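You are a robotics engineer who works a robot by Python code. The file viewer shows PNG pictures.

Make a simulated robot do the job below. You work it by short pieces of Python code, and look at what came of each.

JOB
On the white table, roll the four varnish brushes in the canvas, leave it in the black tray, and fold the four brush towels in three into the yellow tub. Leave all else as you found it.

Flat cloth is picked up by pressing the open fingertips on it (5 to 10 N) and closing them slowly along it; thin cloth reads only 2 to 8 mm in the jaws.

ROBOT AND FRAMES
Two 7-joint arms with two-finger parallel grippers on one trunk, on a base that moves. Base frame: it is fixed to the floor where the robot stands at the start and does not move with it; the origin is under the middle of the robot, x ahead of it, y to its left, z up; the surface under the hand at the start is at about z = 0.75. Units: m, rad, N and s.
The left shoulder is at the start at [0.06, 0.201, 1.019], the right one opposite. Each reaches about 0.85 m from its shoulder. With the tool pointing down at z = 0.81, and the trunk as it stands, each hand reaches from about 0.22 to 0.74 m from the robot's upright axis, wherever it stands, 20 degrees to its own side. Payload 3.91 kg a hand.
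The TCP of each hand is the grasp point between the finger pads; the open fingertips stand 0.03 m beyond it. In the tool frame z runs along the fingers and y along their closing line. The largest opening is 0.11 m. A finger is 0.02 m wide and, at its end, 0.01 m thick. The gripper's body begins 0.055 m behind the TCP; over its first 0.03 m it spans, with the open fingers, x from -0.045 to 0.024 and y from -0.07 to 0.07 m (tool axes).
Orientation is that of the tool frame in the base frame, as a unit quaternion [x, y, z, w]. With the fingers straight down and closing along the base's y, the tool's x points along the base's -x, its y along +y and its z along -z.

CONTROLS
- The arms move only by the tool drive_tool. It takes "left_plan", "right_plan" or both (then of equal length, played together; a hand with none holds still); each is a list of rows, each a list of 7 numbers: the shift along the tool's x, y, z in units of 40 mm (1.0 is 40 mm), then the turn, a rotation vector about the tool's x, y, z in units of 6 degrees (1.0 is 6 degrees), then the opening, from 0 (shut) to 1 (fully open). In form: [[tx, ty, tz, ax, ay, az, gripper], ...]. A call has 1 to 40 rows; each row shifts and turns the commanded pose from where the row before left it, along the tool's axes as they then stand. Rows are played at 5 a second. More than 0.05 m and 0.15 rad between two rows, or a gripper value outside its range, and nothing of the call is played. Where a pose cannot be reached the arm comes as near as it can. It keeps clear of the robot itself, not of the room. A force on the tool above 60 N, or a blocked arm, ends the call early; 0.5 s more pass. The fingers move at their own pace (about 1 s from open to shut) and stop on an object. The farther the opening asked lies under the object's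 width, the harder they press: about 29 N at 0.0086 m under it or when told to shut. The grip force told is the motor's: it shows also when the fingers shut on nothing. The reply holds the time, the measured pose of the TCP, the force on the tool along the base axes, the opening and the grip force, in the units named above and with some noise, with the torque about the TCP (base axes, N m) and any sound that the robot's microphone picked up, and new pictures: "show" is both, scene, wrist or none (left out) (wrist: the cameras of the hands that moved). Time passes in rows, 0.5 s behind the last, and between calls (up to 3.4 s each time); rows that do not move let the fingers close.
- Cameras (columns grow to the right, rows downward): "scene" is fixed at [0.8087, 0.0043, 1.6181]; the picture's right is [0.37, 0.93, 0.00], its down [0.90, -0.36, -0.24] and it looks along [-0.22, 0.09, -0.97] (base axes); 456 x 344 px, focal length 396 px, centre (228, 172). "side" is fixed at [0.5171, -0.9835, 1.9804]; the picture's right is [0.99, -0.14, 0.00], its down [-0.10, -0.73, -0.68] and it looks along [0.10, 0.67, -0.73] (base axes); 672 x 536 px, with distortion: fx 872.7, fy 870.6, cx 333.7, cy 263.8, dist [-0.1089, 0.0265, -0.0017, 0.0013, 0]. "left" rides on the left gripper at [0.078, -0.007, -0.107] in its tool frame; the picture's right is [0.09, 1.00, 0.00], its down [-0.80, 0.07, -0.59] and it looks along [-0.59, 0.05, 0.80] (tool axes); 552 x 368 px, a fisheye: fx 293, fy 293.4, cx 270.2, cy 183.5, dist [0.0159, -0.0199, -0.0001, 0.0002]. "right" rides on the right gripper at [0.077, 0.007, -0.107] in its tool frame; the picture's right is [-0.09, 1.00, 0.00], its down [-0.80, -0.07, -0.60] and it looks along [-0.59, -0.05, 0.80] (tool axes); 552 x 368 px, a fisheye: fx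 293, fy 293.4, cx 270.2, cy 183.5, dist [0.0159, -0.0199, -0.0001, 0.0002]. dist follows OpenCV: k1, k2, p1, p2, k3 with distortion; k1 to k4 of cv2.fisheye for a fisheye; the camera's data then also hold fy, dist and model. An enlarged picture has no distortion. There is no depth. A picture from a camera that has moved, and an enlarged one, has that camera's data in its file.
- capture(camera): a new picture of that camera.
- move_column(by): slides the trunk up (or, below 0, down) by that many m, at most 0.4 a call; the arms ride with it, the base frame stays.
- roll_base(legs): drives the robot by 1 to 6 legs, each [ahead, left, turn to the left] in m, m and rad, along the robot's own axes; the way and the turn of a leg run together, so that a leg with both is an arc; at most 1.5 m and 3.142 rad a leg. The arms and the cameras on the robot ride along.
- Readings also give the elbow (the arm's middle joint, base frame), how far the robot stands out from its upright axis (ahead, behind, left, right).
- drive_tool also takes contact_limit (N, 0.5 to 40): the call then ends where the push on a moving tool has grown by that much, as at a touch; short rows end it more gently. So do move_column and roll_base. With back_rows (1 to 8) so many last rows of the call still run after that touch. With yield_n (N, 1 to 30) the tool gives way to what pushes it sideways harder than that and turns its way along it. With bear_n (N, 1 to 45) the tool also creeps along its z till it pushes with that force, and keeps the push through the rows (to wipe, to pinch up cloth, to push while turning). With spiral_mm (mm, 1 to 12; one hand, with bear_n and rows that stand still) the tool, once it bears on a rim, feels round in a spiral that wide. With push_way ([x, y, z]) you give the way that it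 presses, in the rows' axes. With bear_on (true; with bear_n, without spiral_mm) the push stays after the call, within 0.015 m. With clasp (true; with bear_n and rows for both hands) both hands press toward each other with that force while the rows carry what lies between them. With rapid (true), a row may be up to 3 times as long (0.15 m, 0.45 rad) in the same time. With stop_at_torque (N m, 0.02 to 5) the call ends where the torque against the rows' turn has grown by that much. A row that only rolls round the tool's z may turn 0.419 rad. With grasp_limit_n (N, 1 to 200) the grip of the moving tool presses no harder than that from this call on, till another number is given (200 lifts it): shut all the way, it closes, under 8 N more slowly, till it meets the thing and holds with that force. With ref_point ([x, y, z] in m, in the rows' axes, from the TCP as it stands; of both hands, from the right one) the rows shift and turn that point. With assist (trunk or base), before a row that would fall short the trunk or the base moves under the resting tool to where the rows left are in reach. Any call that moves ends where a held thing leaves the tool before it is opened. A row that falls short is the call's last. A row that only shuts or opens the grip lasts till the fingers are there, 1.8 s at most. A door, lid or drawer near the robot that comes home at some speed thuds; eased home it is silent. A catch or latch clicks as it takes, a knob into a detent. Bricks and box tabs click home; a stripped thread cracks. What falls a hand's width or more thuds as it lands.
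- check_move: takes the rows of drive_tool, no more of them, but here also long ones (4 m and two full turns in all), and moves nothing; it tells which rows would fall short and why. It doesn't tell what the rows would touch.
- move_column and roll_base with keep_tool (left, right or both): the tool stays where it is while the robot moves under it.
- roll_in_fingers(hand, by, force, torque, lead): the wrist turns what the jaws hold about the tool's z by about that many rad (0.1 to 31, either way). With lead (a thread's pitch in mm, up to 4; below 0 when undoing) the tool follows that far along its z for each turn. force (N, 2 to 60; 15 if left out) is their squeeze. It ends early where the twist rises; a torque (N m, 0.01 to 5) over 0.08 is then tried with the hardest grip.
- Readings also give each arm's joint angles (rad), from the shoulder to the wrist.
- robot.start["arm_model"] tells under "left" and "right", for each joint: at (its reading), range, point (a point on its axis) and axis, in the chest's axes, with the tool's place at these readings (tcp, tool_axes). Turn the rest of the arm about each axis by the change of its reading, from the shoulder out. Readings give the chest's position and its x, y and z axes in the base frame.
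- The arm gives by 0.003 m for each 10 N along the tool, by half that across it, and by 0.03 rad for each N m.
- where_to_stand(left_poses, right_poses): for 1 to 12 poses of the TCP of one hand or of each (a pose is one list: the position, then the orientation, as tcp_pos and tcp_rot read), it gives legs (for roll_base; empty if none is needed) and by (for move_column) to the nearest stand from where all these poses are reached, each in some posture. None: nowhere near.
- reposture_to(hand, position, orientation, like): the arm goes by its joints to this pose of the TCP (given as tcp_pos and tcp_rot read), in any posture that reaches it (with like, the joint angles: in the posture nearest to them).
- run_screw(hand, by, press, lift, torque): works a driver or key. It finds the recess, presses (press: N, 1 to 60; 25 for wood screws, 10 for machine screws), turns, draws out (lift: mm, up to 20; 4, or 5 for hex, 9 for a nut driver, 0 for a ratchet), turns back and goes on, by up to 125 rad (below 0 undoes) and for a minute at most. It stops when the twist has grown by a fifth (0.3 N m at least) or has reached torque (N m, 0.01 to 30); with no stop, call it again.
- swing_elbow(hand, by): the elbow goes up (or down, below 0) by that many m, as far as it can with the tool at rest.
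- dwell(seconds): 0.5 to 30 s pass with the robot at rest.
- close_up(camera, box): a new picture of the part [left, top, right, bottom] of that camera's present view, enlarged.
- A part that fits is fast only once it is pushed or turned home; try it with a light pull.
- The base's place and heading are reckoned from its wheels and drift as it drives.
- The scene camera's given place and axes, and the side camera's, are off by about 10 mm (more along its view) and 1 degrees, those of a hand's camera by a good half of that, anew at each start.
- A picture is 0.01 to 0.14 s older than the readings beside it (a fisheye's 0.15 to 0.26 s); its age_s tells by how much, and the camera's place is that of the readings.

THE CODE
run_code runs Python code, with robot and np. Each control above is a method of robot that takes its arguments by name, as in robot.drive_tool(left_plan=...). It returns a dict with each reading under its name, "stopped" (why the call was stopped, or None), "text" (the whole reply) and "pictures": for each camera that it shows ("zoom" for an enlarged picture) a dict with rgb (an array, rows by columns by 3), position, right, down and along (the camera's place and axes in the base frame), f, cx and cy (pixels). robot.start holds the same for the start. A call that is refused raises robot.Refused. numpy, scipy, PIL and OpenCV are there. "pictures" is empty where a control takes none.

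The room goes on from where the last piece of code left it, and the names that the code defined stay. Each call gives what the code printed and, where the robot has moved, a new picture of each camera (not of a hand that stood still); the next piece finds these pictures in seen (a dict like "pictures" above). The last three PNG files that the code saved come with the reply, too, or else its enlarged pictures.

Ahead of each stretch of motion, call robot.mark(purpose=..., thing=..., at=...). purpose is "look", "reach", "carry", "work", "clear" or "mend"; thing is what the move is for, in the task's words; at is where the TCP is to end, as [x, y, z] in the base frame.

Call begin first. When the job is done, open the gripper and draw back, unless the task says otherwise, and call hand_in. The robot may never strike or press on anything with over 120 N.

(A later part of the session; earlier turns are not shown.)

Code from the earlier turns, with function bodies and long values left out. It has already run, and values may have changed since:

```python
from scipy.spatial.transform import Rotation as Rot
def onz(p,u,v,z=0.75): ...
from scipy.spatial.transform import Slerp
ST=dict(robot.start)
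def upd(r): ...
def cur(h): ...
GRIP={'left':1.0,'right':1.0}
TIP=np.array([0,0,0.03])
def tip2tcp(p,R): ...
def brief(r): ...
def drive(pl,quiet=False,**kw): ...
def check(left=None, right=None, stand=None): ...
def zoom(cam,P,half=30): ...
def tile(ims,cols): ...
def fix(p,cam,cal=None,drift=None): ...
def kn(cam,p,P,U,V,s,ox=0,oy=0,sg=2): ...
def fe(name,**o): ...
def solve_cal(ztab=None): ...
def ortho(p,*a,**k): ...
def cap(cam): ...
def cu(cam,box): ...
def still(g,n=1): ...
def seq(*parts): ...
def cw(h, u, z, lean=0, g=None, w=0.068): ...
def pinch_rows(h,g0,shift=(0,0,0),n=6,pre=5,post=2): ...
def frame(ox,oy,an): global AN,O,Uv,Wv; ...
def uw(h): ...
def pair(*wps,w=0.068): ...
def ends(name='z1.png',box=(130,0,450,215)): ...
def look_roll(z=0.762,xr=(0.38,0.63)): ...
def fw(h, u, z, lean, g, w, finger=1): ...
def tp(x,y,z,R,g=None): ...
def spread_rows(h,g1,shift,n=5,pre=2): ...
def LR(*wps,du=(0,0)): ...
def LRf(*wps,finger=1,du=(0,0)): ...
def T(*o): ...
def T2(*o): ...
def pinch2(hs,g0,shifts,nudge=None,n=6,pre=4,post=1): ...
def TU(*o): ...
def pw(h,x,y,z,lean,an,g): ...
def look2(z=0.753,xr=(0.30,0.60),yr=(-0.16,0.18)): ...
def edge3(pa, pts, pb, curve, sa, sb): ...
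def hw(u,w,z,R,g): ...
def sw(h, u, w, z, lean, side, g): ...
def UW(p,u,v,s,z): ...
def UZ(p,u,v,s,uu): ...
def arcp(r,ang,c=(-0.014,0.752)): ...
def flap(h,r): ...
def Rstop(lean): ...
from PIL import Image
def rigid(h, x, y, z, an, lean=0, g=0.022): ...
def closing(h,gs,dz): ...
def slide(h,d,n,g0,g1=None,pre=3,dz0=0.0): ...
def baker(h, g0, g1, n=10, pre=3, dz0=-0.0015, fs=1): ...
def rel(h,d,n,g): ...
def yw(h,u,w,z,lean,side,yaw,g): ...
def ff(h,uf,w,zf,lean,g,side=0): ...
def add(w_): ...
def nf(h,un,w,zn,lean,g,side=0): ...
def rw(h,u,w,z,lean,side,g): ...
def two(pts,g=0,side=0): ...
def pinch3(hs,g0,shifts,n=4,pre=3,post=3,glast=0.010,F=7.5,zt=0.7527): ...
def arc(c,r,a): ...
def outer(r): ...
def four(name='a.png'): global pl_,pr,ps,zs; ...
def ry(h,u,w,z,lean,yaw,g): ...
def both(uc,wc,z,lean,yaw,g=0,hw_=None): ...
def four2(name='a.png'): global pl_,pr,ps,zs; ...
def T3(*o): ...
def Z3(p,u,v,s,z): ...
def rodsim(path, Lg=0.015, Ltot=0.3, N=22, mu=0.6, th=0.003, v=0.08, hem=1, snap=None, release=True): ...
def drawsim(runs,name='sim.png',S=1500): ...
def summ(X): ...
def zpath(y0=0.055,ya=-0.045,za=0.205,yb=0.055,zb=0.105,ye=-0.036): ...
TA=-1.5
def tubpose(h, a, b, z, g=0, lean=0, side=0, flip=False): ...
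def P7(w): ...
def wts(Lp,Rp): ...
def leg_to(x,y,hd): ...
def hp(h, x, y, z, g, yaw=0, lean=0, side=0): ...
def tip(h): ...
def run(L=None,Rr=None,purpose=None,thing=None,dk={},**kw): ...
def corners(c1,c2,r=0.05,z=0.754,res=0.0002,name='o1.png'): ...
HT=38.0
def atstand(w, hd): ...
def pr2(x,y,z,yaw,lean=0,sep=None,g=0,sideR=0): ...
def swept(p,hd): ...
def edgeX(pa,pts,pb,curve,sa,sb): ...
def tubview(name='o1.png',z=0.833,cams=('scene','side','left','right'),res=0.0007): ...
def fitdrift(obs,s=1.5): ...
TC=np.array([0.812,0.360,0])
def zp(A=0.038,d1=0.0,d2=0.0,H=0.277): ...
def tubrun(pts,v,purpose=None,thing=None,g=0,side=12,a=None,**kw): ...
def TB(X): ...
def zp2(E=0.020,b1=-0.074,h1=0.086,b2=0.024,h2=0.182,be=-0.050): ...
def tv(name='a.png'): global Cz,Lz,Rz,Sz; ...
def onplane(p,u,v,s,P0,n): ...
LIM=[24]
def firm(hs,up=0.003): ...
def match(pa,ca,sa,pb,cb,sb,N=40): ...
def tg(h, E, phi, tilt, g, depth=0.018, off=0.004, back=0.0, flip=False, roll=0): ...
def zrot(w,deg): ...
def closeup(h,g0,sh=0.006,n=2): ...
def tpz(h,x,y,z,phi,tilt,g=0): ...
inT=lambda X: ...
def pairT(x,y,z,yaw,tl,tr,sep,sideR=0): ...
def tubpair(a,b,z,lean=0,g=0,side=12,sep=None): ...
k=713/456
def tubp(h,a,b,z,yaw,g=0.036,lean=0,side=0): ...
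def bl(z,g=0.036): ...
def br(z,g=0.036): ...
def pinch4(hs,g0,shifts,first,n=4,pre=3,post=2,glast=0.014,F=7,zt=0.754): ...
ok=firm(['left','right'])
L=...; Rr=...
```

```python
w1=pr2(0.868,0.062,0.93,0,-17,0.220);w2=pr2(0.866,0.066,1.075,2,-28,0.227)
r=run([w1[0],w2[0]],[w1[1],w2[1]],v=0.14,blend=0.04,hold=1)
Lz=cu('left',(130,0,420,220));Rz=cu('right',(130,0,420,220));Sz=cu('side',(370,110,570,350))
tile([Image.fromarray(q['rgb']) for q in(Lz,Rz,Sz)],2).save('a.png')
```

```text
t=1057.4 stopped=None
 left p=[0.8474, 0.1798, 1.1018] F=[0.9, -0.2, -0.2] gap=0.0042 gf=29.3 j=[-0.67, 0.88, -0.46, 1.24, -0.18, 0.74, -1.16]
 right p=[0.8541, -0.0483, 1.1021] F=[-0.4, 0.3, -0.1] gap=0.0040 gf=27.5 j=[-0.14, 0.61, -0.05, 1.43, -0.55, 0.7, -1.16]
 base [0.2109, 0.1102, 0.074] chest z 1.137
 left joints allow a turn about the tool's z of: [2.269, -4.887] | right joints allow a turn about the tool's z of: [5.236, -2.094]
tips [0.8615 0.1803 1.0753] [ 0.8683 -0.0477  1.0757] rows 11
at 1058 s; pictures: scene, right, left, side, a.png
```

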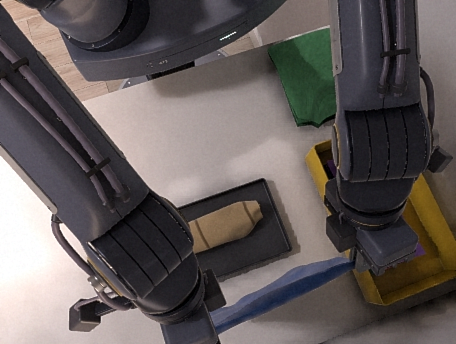

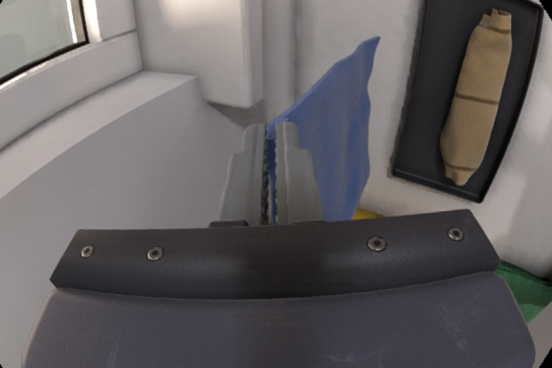

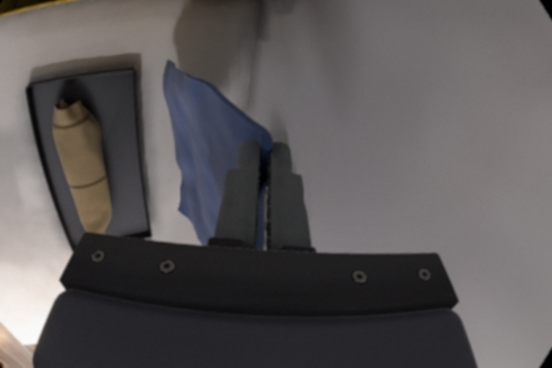

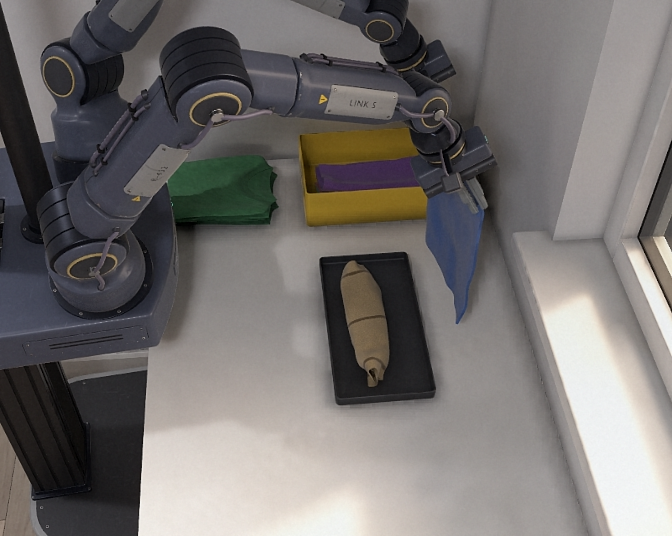

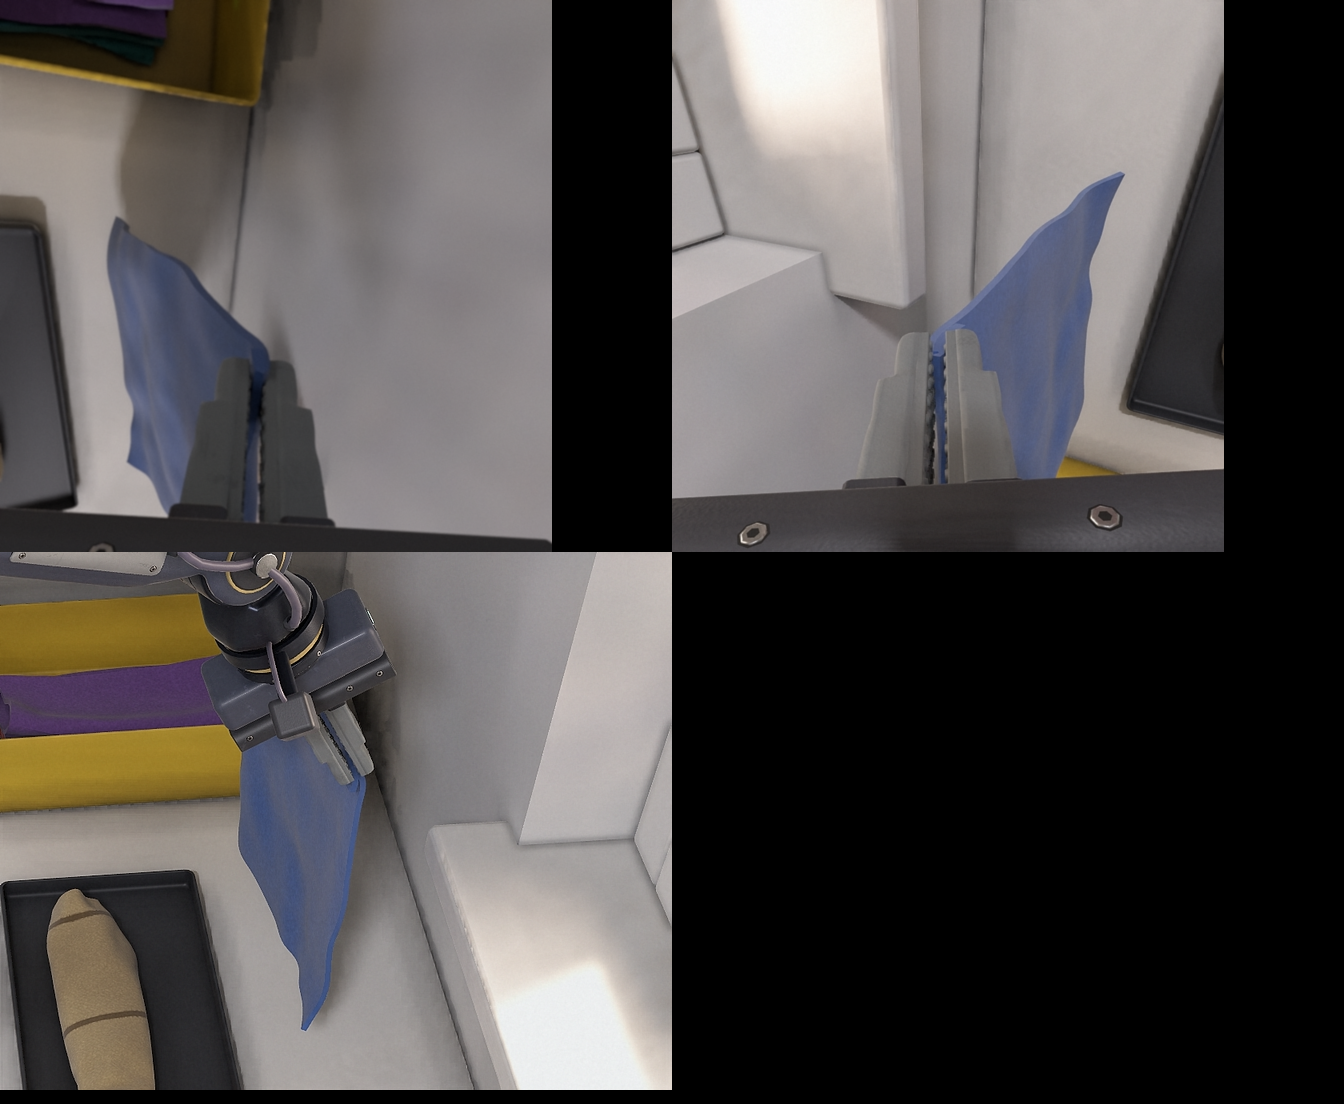

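```python
X1,e=T3((Lz,118,218,1),(Sz,240,849-552,1));print('bottom left',X1,e)
X2,e=T3((Rz,1122-672,174,1),(Sz,305,1029-552,1),(Lz,129,461,1));print('bottom right',X2,e)
print(np.linalg.norm(X1-X2),tip('left'),tip('right'))
print(ST['left_finger_gap'],ST['left_finger_force'],ST['right_finger_gap'],ST['right_finger_force'],ST['robot x, y, heading'])
SEP=0.227
for z in(1.128,1.135,1.145):
    wc=tubpair(-0.095,-0.045,z,10,0,12)
    c=[atstand(w,HT) for w in wc]
    print(z,np.round(c[0][0],3),np.round(c[1][0],3),check([c[0]],[c[1]])[:200])
```

```text
bottom left [0.8728 0.1728 0.7741] [10.9, 10.2]
bottom right [ 0.8614 -0.0671  0.8167] [3.8, 1.6, 3.0]
0.24391951541440876 [0.8615 0.1803 1.0753] [ 0.8683 -0.0477  1.0757]
0.0042 29.3 0.004 27.5 [0.2109, 0.1102, 0.074]
1.128 [0.65  0.063 1.158] [ 0.831 -0.064  1.157] every row is in reach
1.135 [0.65  0.063 1.165] [ 0.831 -0.064  1.164] every row is in reach
1.145 [0.65  0.063 1.175] [ 0.831 -0.064  1.174] every row is in reach
at 1061 s; pictures: scene, side
```

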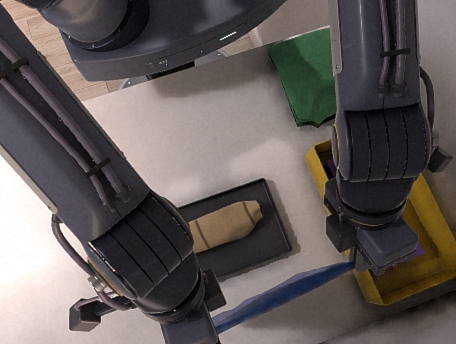

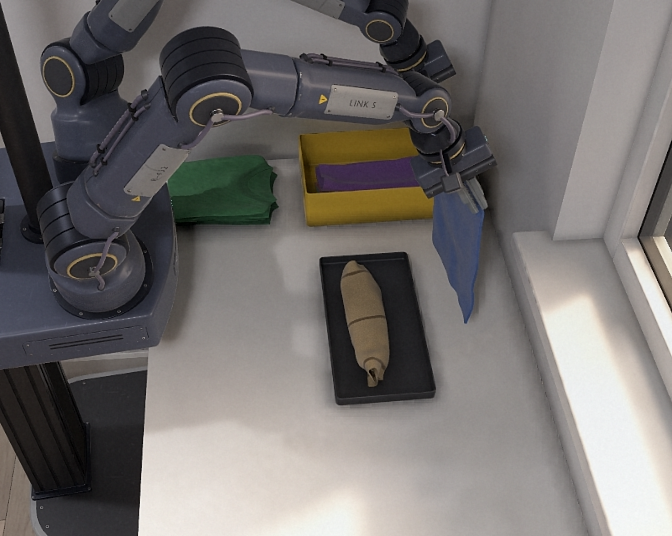

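```python
Lz=cu('left',(130,0,420,220));Rz=cu('right',(130,0,420,220));Sz=cu('side',(370,110,570,350))
tile([Image.fromarray(q['rgb']) for q in(Lz,Rz,Sz)],2).save('a.png')
```

```text
at 1062 s; pictures: a.png
```

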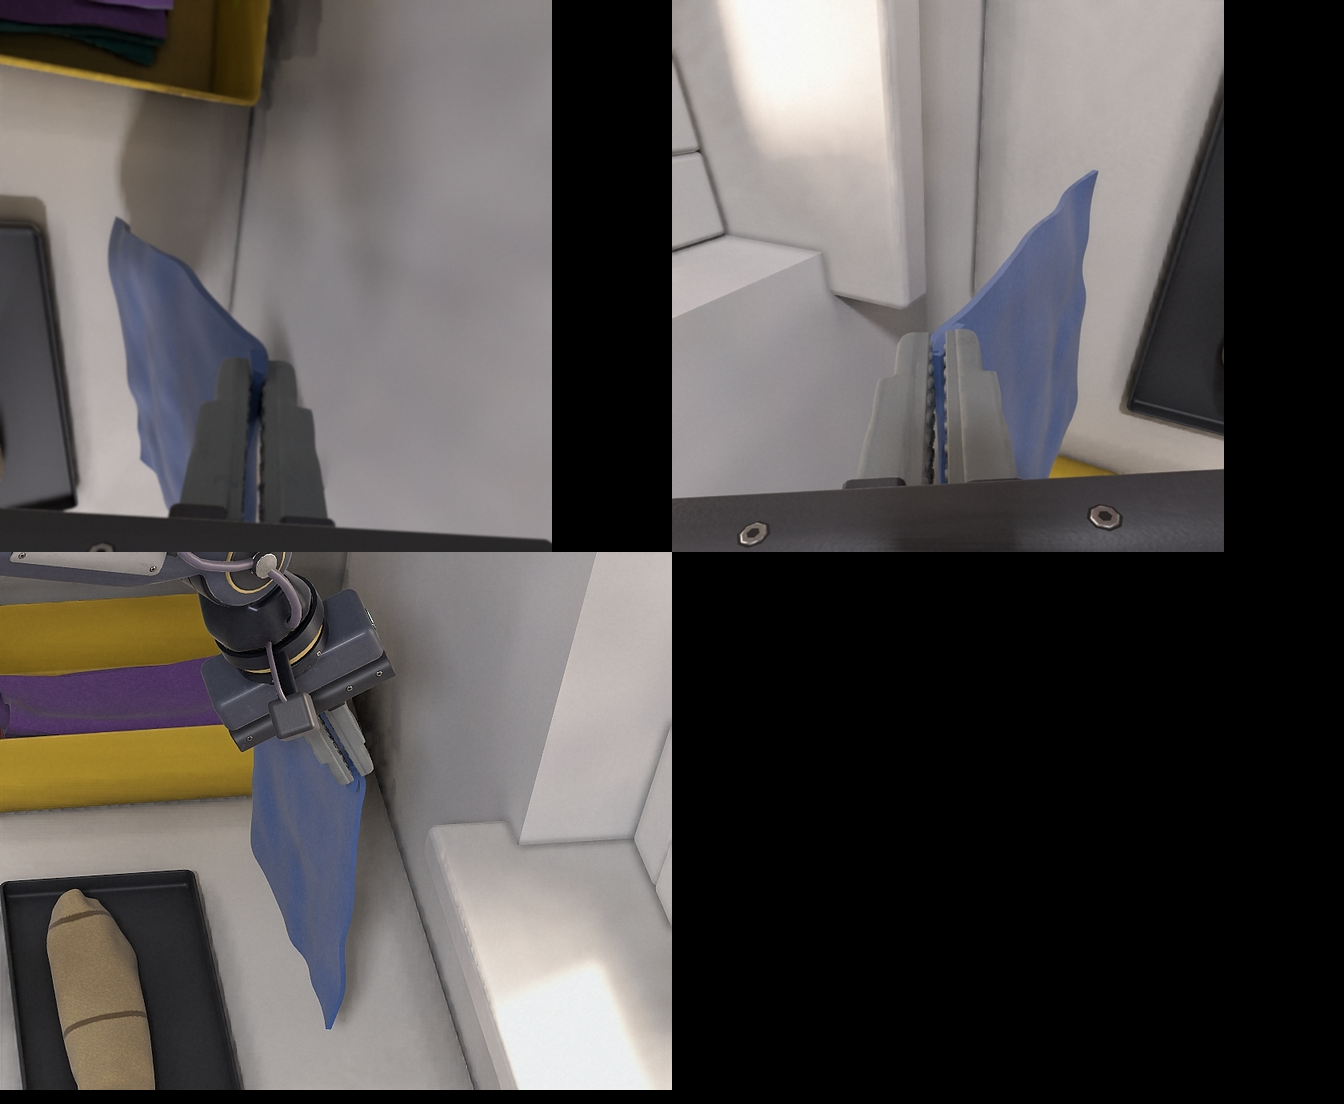

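```python
X1,e=T3((Lz,118,218,1),(Sz,252,848-552,1));print('bottom left',X1,e)
X2,e=T3((Rz,1096-672,171,1),(Sz,329,1028-552,1),(Lz,141,459,1));print('bottom right',X2,e)
X2b,e=T3((Rz,1096-672,171,1),(Lz,141,459,1));print('bottom right',X2b,e)
for z in(0.79,0.80,0.81,0.82): print(z,onz(Lz,118,218,z),onz(Sz,252,848-552,z))
```

```text
bottom left [0.8781 0.1722 0.7737] [4.4, 4.1]
bottom right [ 0.8781 -0.0688  0.8167] [2.3, 2.2, 0.8]
bottom right [ 0.877  -0.0677  0.8188] [0.1, 0.0]
0.79 [0.8782 0.1752 0.79  ] [0.8696 0.156  0.79  ]
0.8 [0.8761 0.1774 0.8   ] [0.8667 0.1464 0.8   ]
0.81 [0.8739 0.1795 0.81  ] [0.8637 0.1368 0.81  ]
0.82 [0.8718 0.1816 0.82  ] [0.8608 0.1272 0.82  ]
at 1062 s; pictures: none, as the robot has not moved
```

```python
DZL=0.011;SEP=0.227;H=0.260
wc=tubpair(-0.095,-0.045,1.124,10,0,12)
c=[atstand(w,HT) for w in wc]
# a half-way pose that keeps the hem taut
tl,tr_=tip('left'),tip('right')
cl,cr=[w[0]+w[1].apply(TIP) for w in c]
mid=(np.array(tl)+tr_+cl+cr)/4;d=(np.array(tl)-tr_)+(cl-cr);d=d/np.linalg.norm(d)*0.2255/2
mid[2]=1.112
Rm=[Slerp([0,1],Rot.concatenate([cur(h)[1],w[1]]))(0.5) for h,w in zip(('left','right'),c)]
L=[(tip2tcp(mid+d,Rm[0]),Rm[0],0),c[0]];Rr=[(tip2tcp(mid-d,Rm[1]),Rm[1],0),c[1]]
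r=run(L,Rr,'carry','blue brush towel',v=0.14,w=0.55,blend=0.05)
assert not r['stopped'] and ST['left_finger_gap']>0.003 and ST['right_finger_gap']>0.003
robot.mark(purpose='carry',thing='blue brush towel',at=[float(x) for x in wc[0][0]])
r=upd(robot.roll_base(legs=[[0,0,float(np.radians(HT)-ST['robot x, y, heading'][2])]]));brief(r)
DRIFT=np.array([0.003,-0.004,0])
print(TB(tip('left')),TB(tip('right')))
tv()
```

```text
t=1064.6 stopped=None
 left p=[0.6498, 0.0641, 1.1635] F=[0.8, -0.5, -0.1] gap=0.0040 gf=29.4 j=[-1.2, 0.83, -0.68, 1.31, 0.03, 1.34, -0.08]
 right p=[0.8309, -0.0644, 1.1528] F=[-0.7, 0.2, 0.0] gap=0.0038 gf=27.2 j=[0.0, 0.6, 0.2, 1.22, -0.54, 1.16, -2.15]
 base [0.2109, 0.1102, 0.074] chest z 1.136
 left joints allow a turn about the tool's z of: [3.316, -3.665] | right joints allow a turn about the tool's z of: [5.585, -0.873]
tips [0.6529 0.0683 1.134 ] [ 0.8388 -0.0638  1.1239] rows 10
t=1066.7 stopped=None
 left p=[0.6056, 0.3076, 1.1637] F=[1.1, 0.2, -0.1] gap=0.0040 gf=29.1 j=[-1.2, 0.83, -0.68, 1.31, 0.03, 1.34, -0.08]
 right p=[0.8267, 0.2973, 1.1528] F=[-1.0, -0.3, 0.1] gap=0.0038 gf=27.3 j=[0.0, 0.59, 0.2, 1.23, -0.55, 1.15, -2.15]
 base [0.2132, 0.1123, 0.643] chest z 1.136
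[-0.2047 -0.0526  1.1342] [ 0.0227 -0.0574  1.1239]
at 1067 s; pictures: scene, right, left, side, a.png
```

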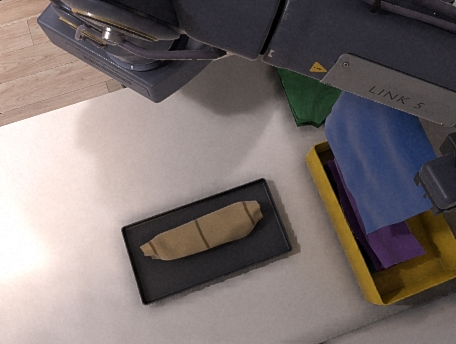

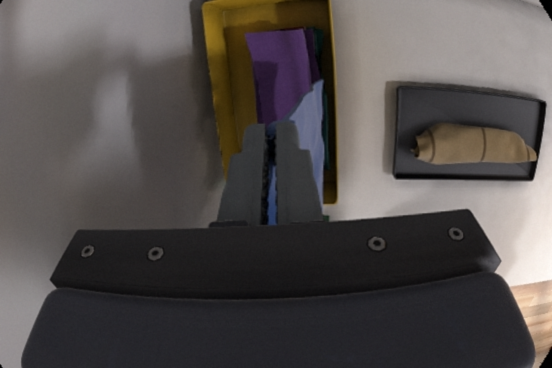

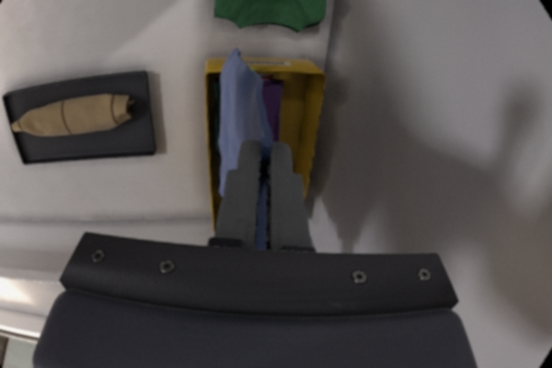

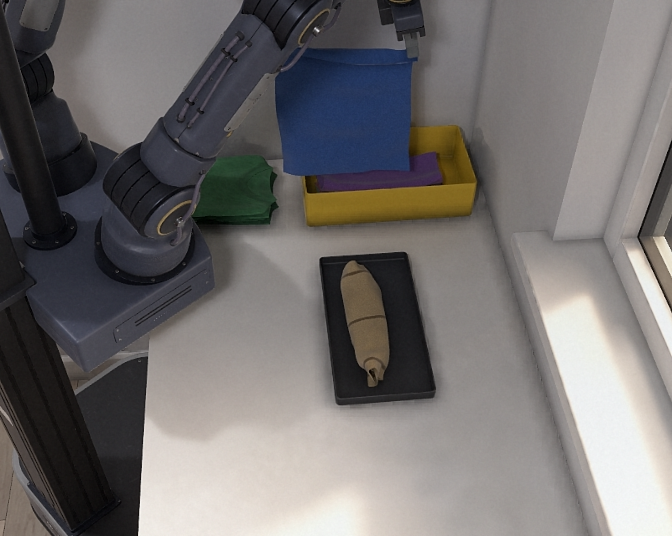

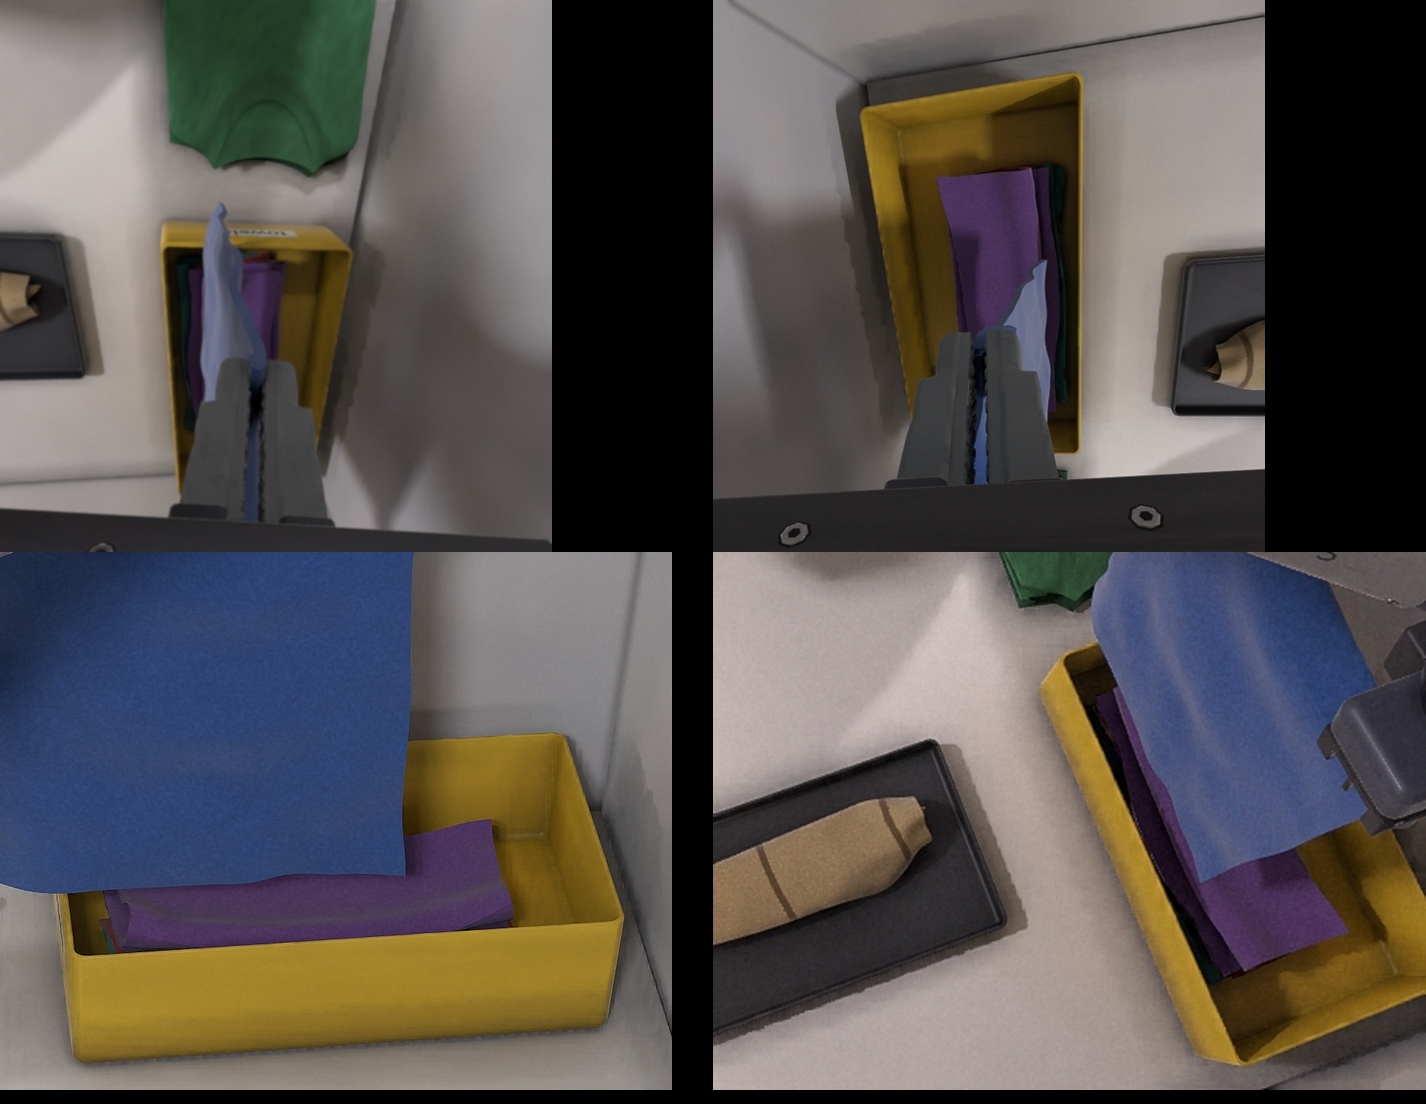

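```python
for nm,q,u,v in(('L near-right',Lz,164,247),('L near-left',Lz,350,250),('R far-left',Rz,863-713,110),('R far-right',Rz,1081-713,73),('R near-right',Rz,1079-713,452)):
    print(nm,TB(onz(q,u,v,0.835)))
X,e=T3((Rz,1046-713,261,1),(Sz,406,875-552,1),(Cz,1201-713,881-552,k));print('bottom far',TB(X),e)
X,e=T3((Rz,939-713,177,1),(Sz,490,820-552,1),(Cz,1348-713,935-552,k));print('purple top far',TB(X),e)
X,e=T3((Rz,1032-713,168,1),(Sz,512,912-552,1),(Cz,1247-713,968-552,k));print('purple fold far',TB(X),e)
S2=cu('side',(260,10,440,190));Image.fromarray(S2['rgb']).save('a.png')
```

```text
L near-right [-0.1695 -0.0914  0.835 ]
L near-left [-0.1693  0.092   0.835 ]
R far-left [0.1685 0.0906 0.835 ]
R far-right [ 0.1668 -0.0948  0.835 ]
R near-right [-0.1702 -0.0913  0.835 ]
bottom far [ 0.0332 -0.0677  0.8591] [4.3, 5.2, 4.5]
purple top far [0.1112 0.0353 0.813 ] [1.0, 0.3, 0.9]
purple fold far [ 0.108  -0.0508  0.8105] [1.8, 2.0, 2.2]
at 1070 s; pictures: a.png
```

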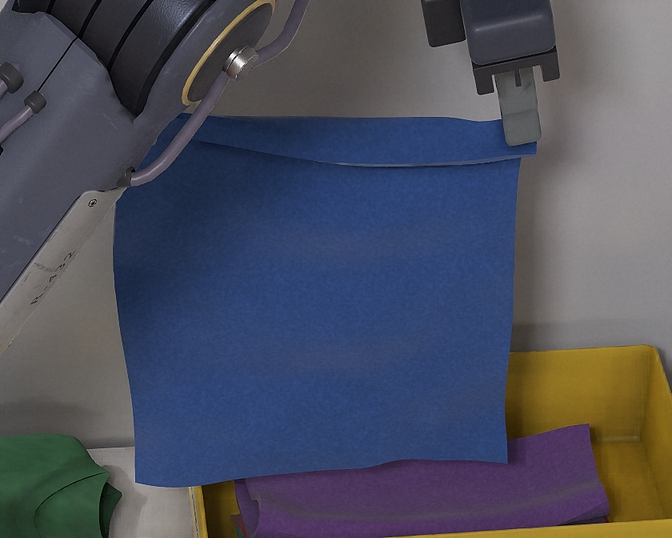

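```python
AA=-0.014;H=0.262;ZS=0.806;E=0.028
W=[tubpair(-0.03,0.005,1.116,11,0,12),tubpair(AA,E,ZS+H+0.018,12,0,12)]
r=run([w[0] for w in W],[w[1] for w in W],'carry','blue brush towel',v=0.07,blend=0.03,hold=2)
tv()
```

```text
t=1074.0 stopped=None
 left p=[0.6852, 0.3853, 1.1265] F=[0.5, 0.2, -0.1] gap=0.0040 gf=29.0 j=[-0.92, 1.04, -0.64, 0.97, 0.04, 1.38, -0.18]
 right p=[0.9054, 0.3802, 1.1148] F=[-0.9, -0.3, 0.0] gap=0.0038 gf=27.3 j=[-0.04, 1.01, 0.21, 0.61, -0.55, 1.29, -2.28]
 base [0.2132, 0.1123, 0.643] chest z 1.136
 left joints allow a turn about the tool's z of: [3.142, -3.491] | right joints allow a turn about the tool's z of: [5.585, -0.698]
tips [0.6854 0.3914 1.0971] [0.9118 0.386  1.0861] rows 12
at 1074 s; pictures: scene, right, left, side, a.png
```

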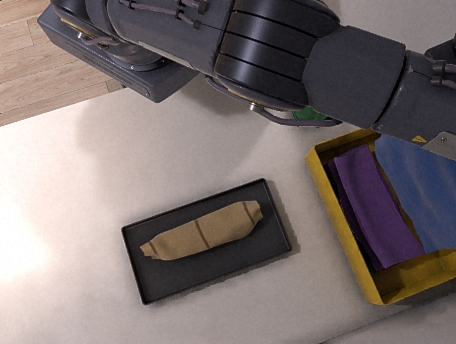

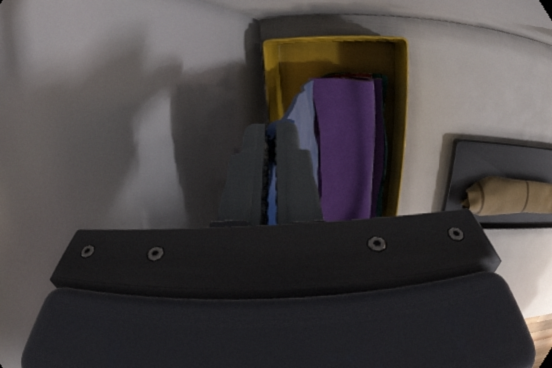

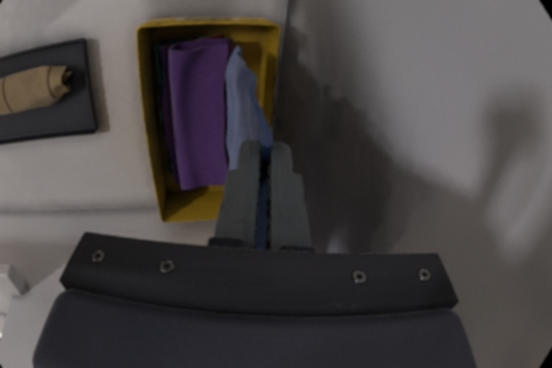

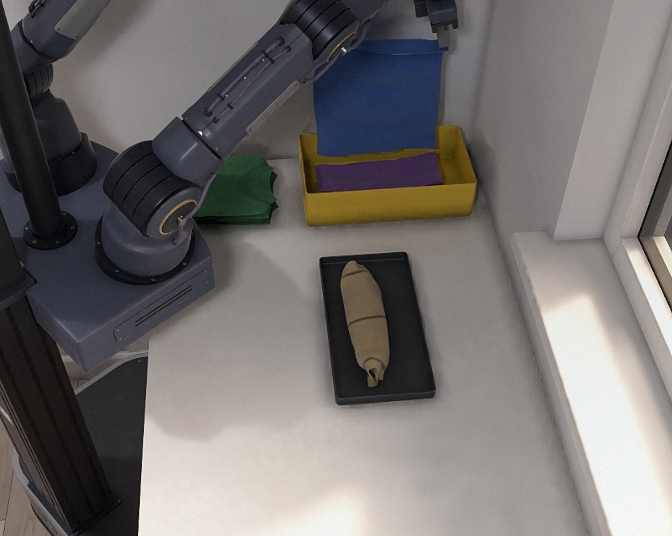

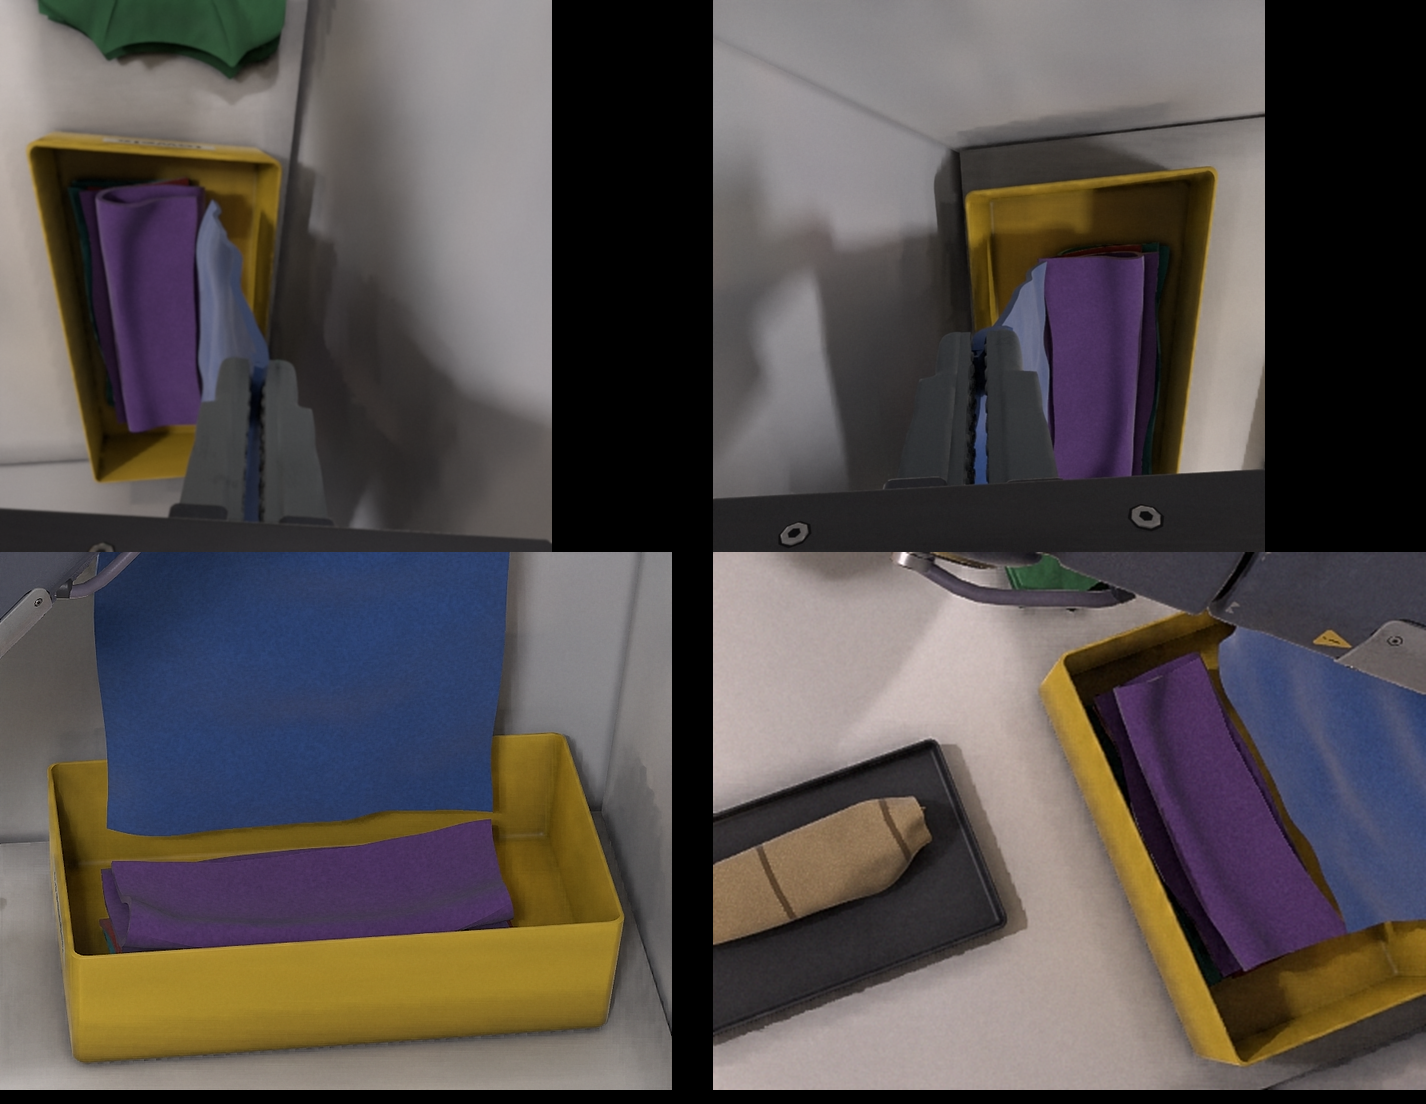

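```python
X,e=T3((Rz,1046-713,262,1),(Sz,492,812-552,1),(Cz,1348-713,931-552,k));print('blue far',TB(X),e)
X,e=T3((Lz,214,202,1),(Sz,107,829-552,1));print('blue near',TB(X),e)
X,e=T3((Lz,198,188,1),(Sz,112,862-552,1),(Cz,1198-713,655-552,k));print('purple near',TB(X),e)
for u,v in((197,250),(198,300),(200,350)):print('blue edge',TB(onz(Lz,u,v,0.824)))
for u,v in((1238,770),(1265,800),(1300,870)):print('purple edge',TB(onz(Cz,(u-713)/k,(v-552)/k,0.805)))
for u,v in((1222,690),(1258,760),(1290,835),(1320,875)):print('blue edge',TB(onz(Cz,(u-713)/k,(v-552)/k,0.824)))
```

```text
blue far [0.1085 0.0308 0.8238] [0.2, 3.6, 2.1]
blue near [-0.1367  0.0425  0.8216] [0.2, 0.3]
purple near [-0.1396  0.0297  0.8032] [5.6, 8.0, 1.4]
blue edge [-0.0977  0.0274  0.824 ]
blue edge [-0.0515  0.0277  0.824 ]
blue edge [0.0018 0.029  0.824 ]
purple edge [-0.0387  0.0153  0.805 ]
purple edge [-0.0085  0.0251  0.805 ]
purple edge [0.0523 0.0263 0.805 ]
blue edge [-0.1025  0.0235  0.824 ]
blue edge [-0.0395  0.0253  0.824 ]
blue edge [0.0238 0.0223 0.824 ]
blue edge [0.0602 0.0303 0.824 ]
at 1074 s; pictures: none, as the robot has not moved
```

```python
E=0.026
r=tubrun([(E,ZS+H+0.001,12),(E-0.022,ZS+H-0.007,10),(E-0.052,ZS+H-0.027,6),(E-0.088,ZS+H-0.061,0)],0.06,'work','blue brush towel',blend=0.015,hold=1)
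tv()
```

```text
t=1077.3 stopped=None
 left p=[0.6832, 0.3016, 1.0468] F=[0.5, 0.4, -0.1] gap=0.0040 gf=28.8 j=[-0.94, 1.11, -0.53, 1.11, 0.2, 1.22, -0.12]
 right p=[0.9038, 0.296, 1.0361] F=[-0.5, 0.0, 0.2] gap=0.0038 gf=27.3 j=[0.06, 0.93, 0.12, 0.95, -0.63, 1.16, -2.26]
 base [0.2132, 0.1123, 0.643] chest z 1.136
 left joints allow a turn about the tool's z of: [3.316, -3.491] | right joints allow a turn about the tool's z of: [5.236, -0.873]
tips [0.6831 0.3017 1.0168] [0.91   0.2961 1.0067] rows 12
at 1077 s; pictures: scene, right, left, side, a.png
```

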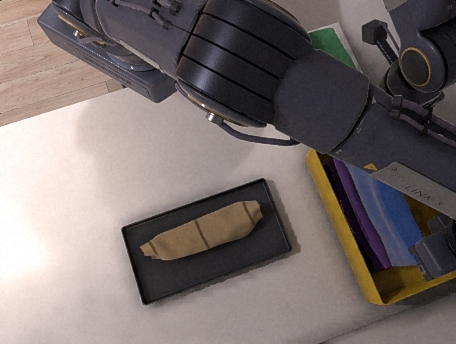

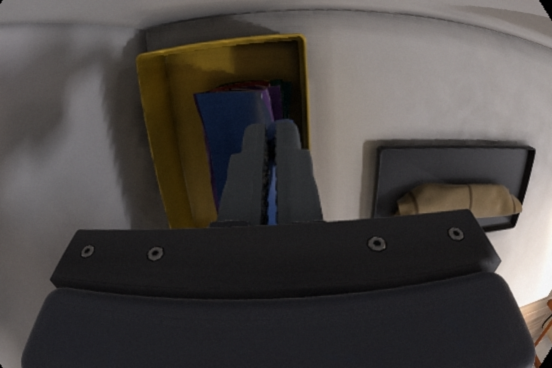

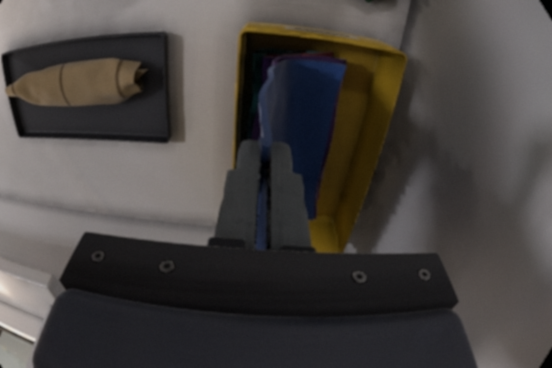

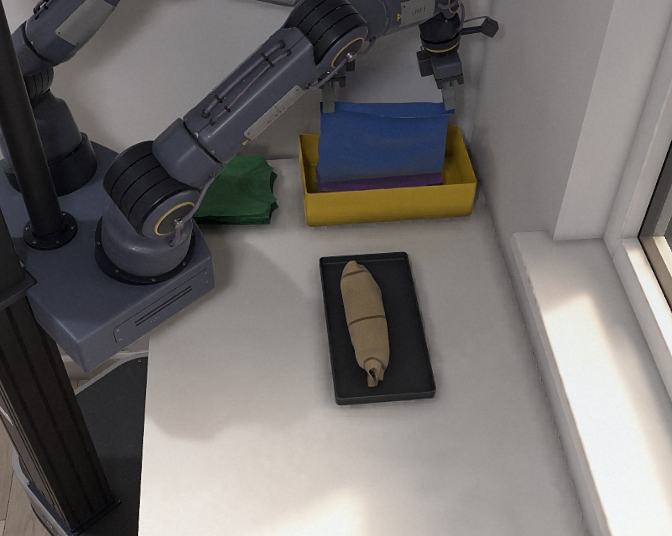

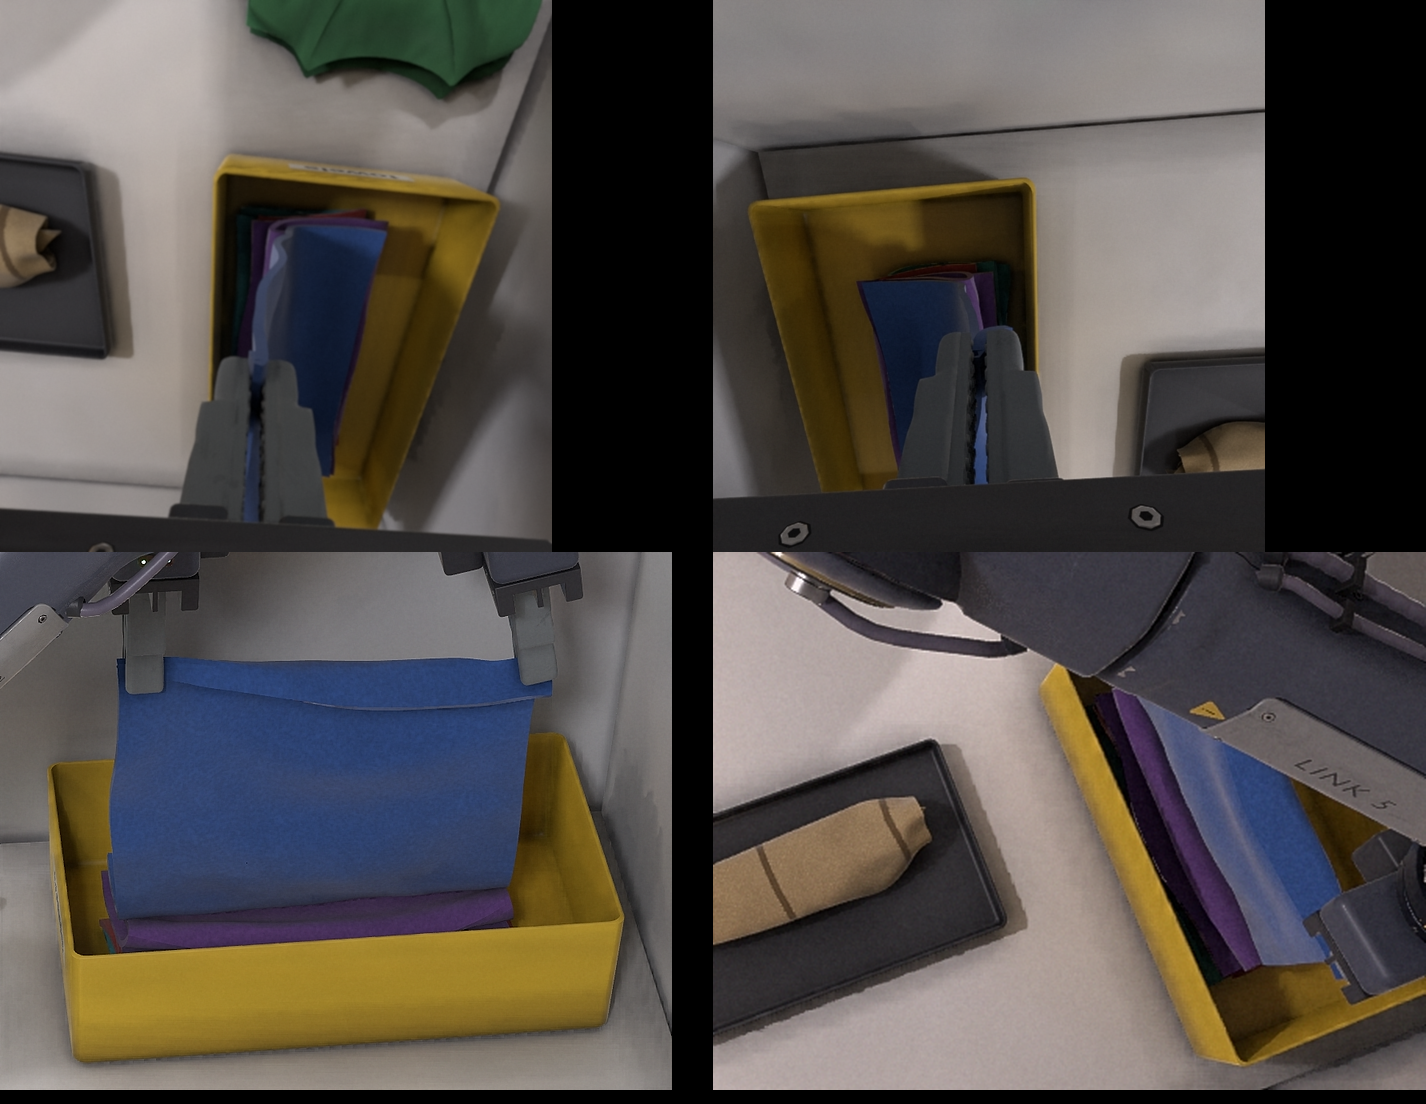

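```python
X,e=T3((Lz,384,231,1),(Sz,106,853-552,1));print('free near',TB(X),e)
X,e=T3((Rz,861-713,282,1),(Lz,331,475,1));print('free far',TB(X),e)
X,e=T3((Lz,288,229,1),(Sz,117,915-552,1));print('bend near',TB(X),e)
X,e=T3((Rz,964-713,281,1),(Sz,513,884-552,1),(Cz,1262-713,965-552,k));print('bend far',TB(X),e)
for nm,u,v in(('left top',119,659),('right top',552,660),('right flap corner',552,697),('mid flap',400,709),('mid top',400,660),('left flap',165,683)):
    # on the plane b=-0.064
    c=np.array(Sz['position']);P=onz(Sz,u,v-552,1.0);d=P-c;n=Rot.from_euler('z',TA,degrees=True).apply([0,1,0])
    t=(-0.064-(c-TC)@n)/(d@n);print(nm,TB(c+t*d))
print(TB(tip('left')),TB(tip('right')))
```

```text
free near [-0.1398  0.0286  0.8132] [1.8, 1.9]
free far [0.1105 0.036  0.8069] [1.3, 0.9]
bend near [-0.1384 -0.0427  0.8234] [0.0, 0.0]
bend far [ 0.1075 -0.0439  0.827 ] [0.7, 3.4, 1.6]
left top [-0.1373 -0.064   1.0314]
right top [ 0.111  -0.064   1.0114]
right flap corner [ 0.1137 -0.064   0.9851]
mid flap [ 0.0249 -0.064   0.9837]
mid top [ 0.0227 -0.064   1.0183]
left flap [-0.1114 -0.064   1.0129]
[-0.1273 -0.0617  1.0168] [ 0.0996 -0.0613  1.0067]
at 1077 s; pictures: none, as the robot has not moved
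```

```python
r=tubrun([(-0.063,ZS+H-0.075,0),(-0.050,ZS+H-0.088,0),(-0.022,ZS+H-0.112,3),(0.031,ZS+H-0.172,10)],0.08,'work','blue brush towel',blend=0.02)
tv()
```

```text
t=1080.4 stopped=None
 left p=[0.6852, 0.3891, 0.9368] F=[0.4, 0.1, 0.3] gap=0.0040 gf=29.1 j=[-0.84, 1.28, -0.61, 1.16, 0.14, 0.95, -0.19]
 right p=[0.905, 0.3833, 0.924] F=[-0.8, -0.3, -0.1] gap=0.0038 gf=27.3 j=[0.05, 1.22, 0.15, 0.79, -0.61, 0.92, -2.2]
 base [0.2132, 0.1123, 0.643] chest z 1.136
 left joints allow a turn about the tool's z of: [3.316, -3.665] | right joints allow a turn about the tool's z of: [5.585, -0.873]
tips [0.6853 0.3943 0.9073] [0.9115 0.3881 0.8951] rows 10
at 1081 s; pictures: scene, right, left, side, a.png
```

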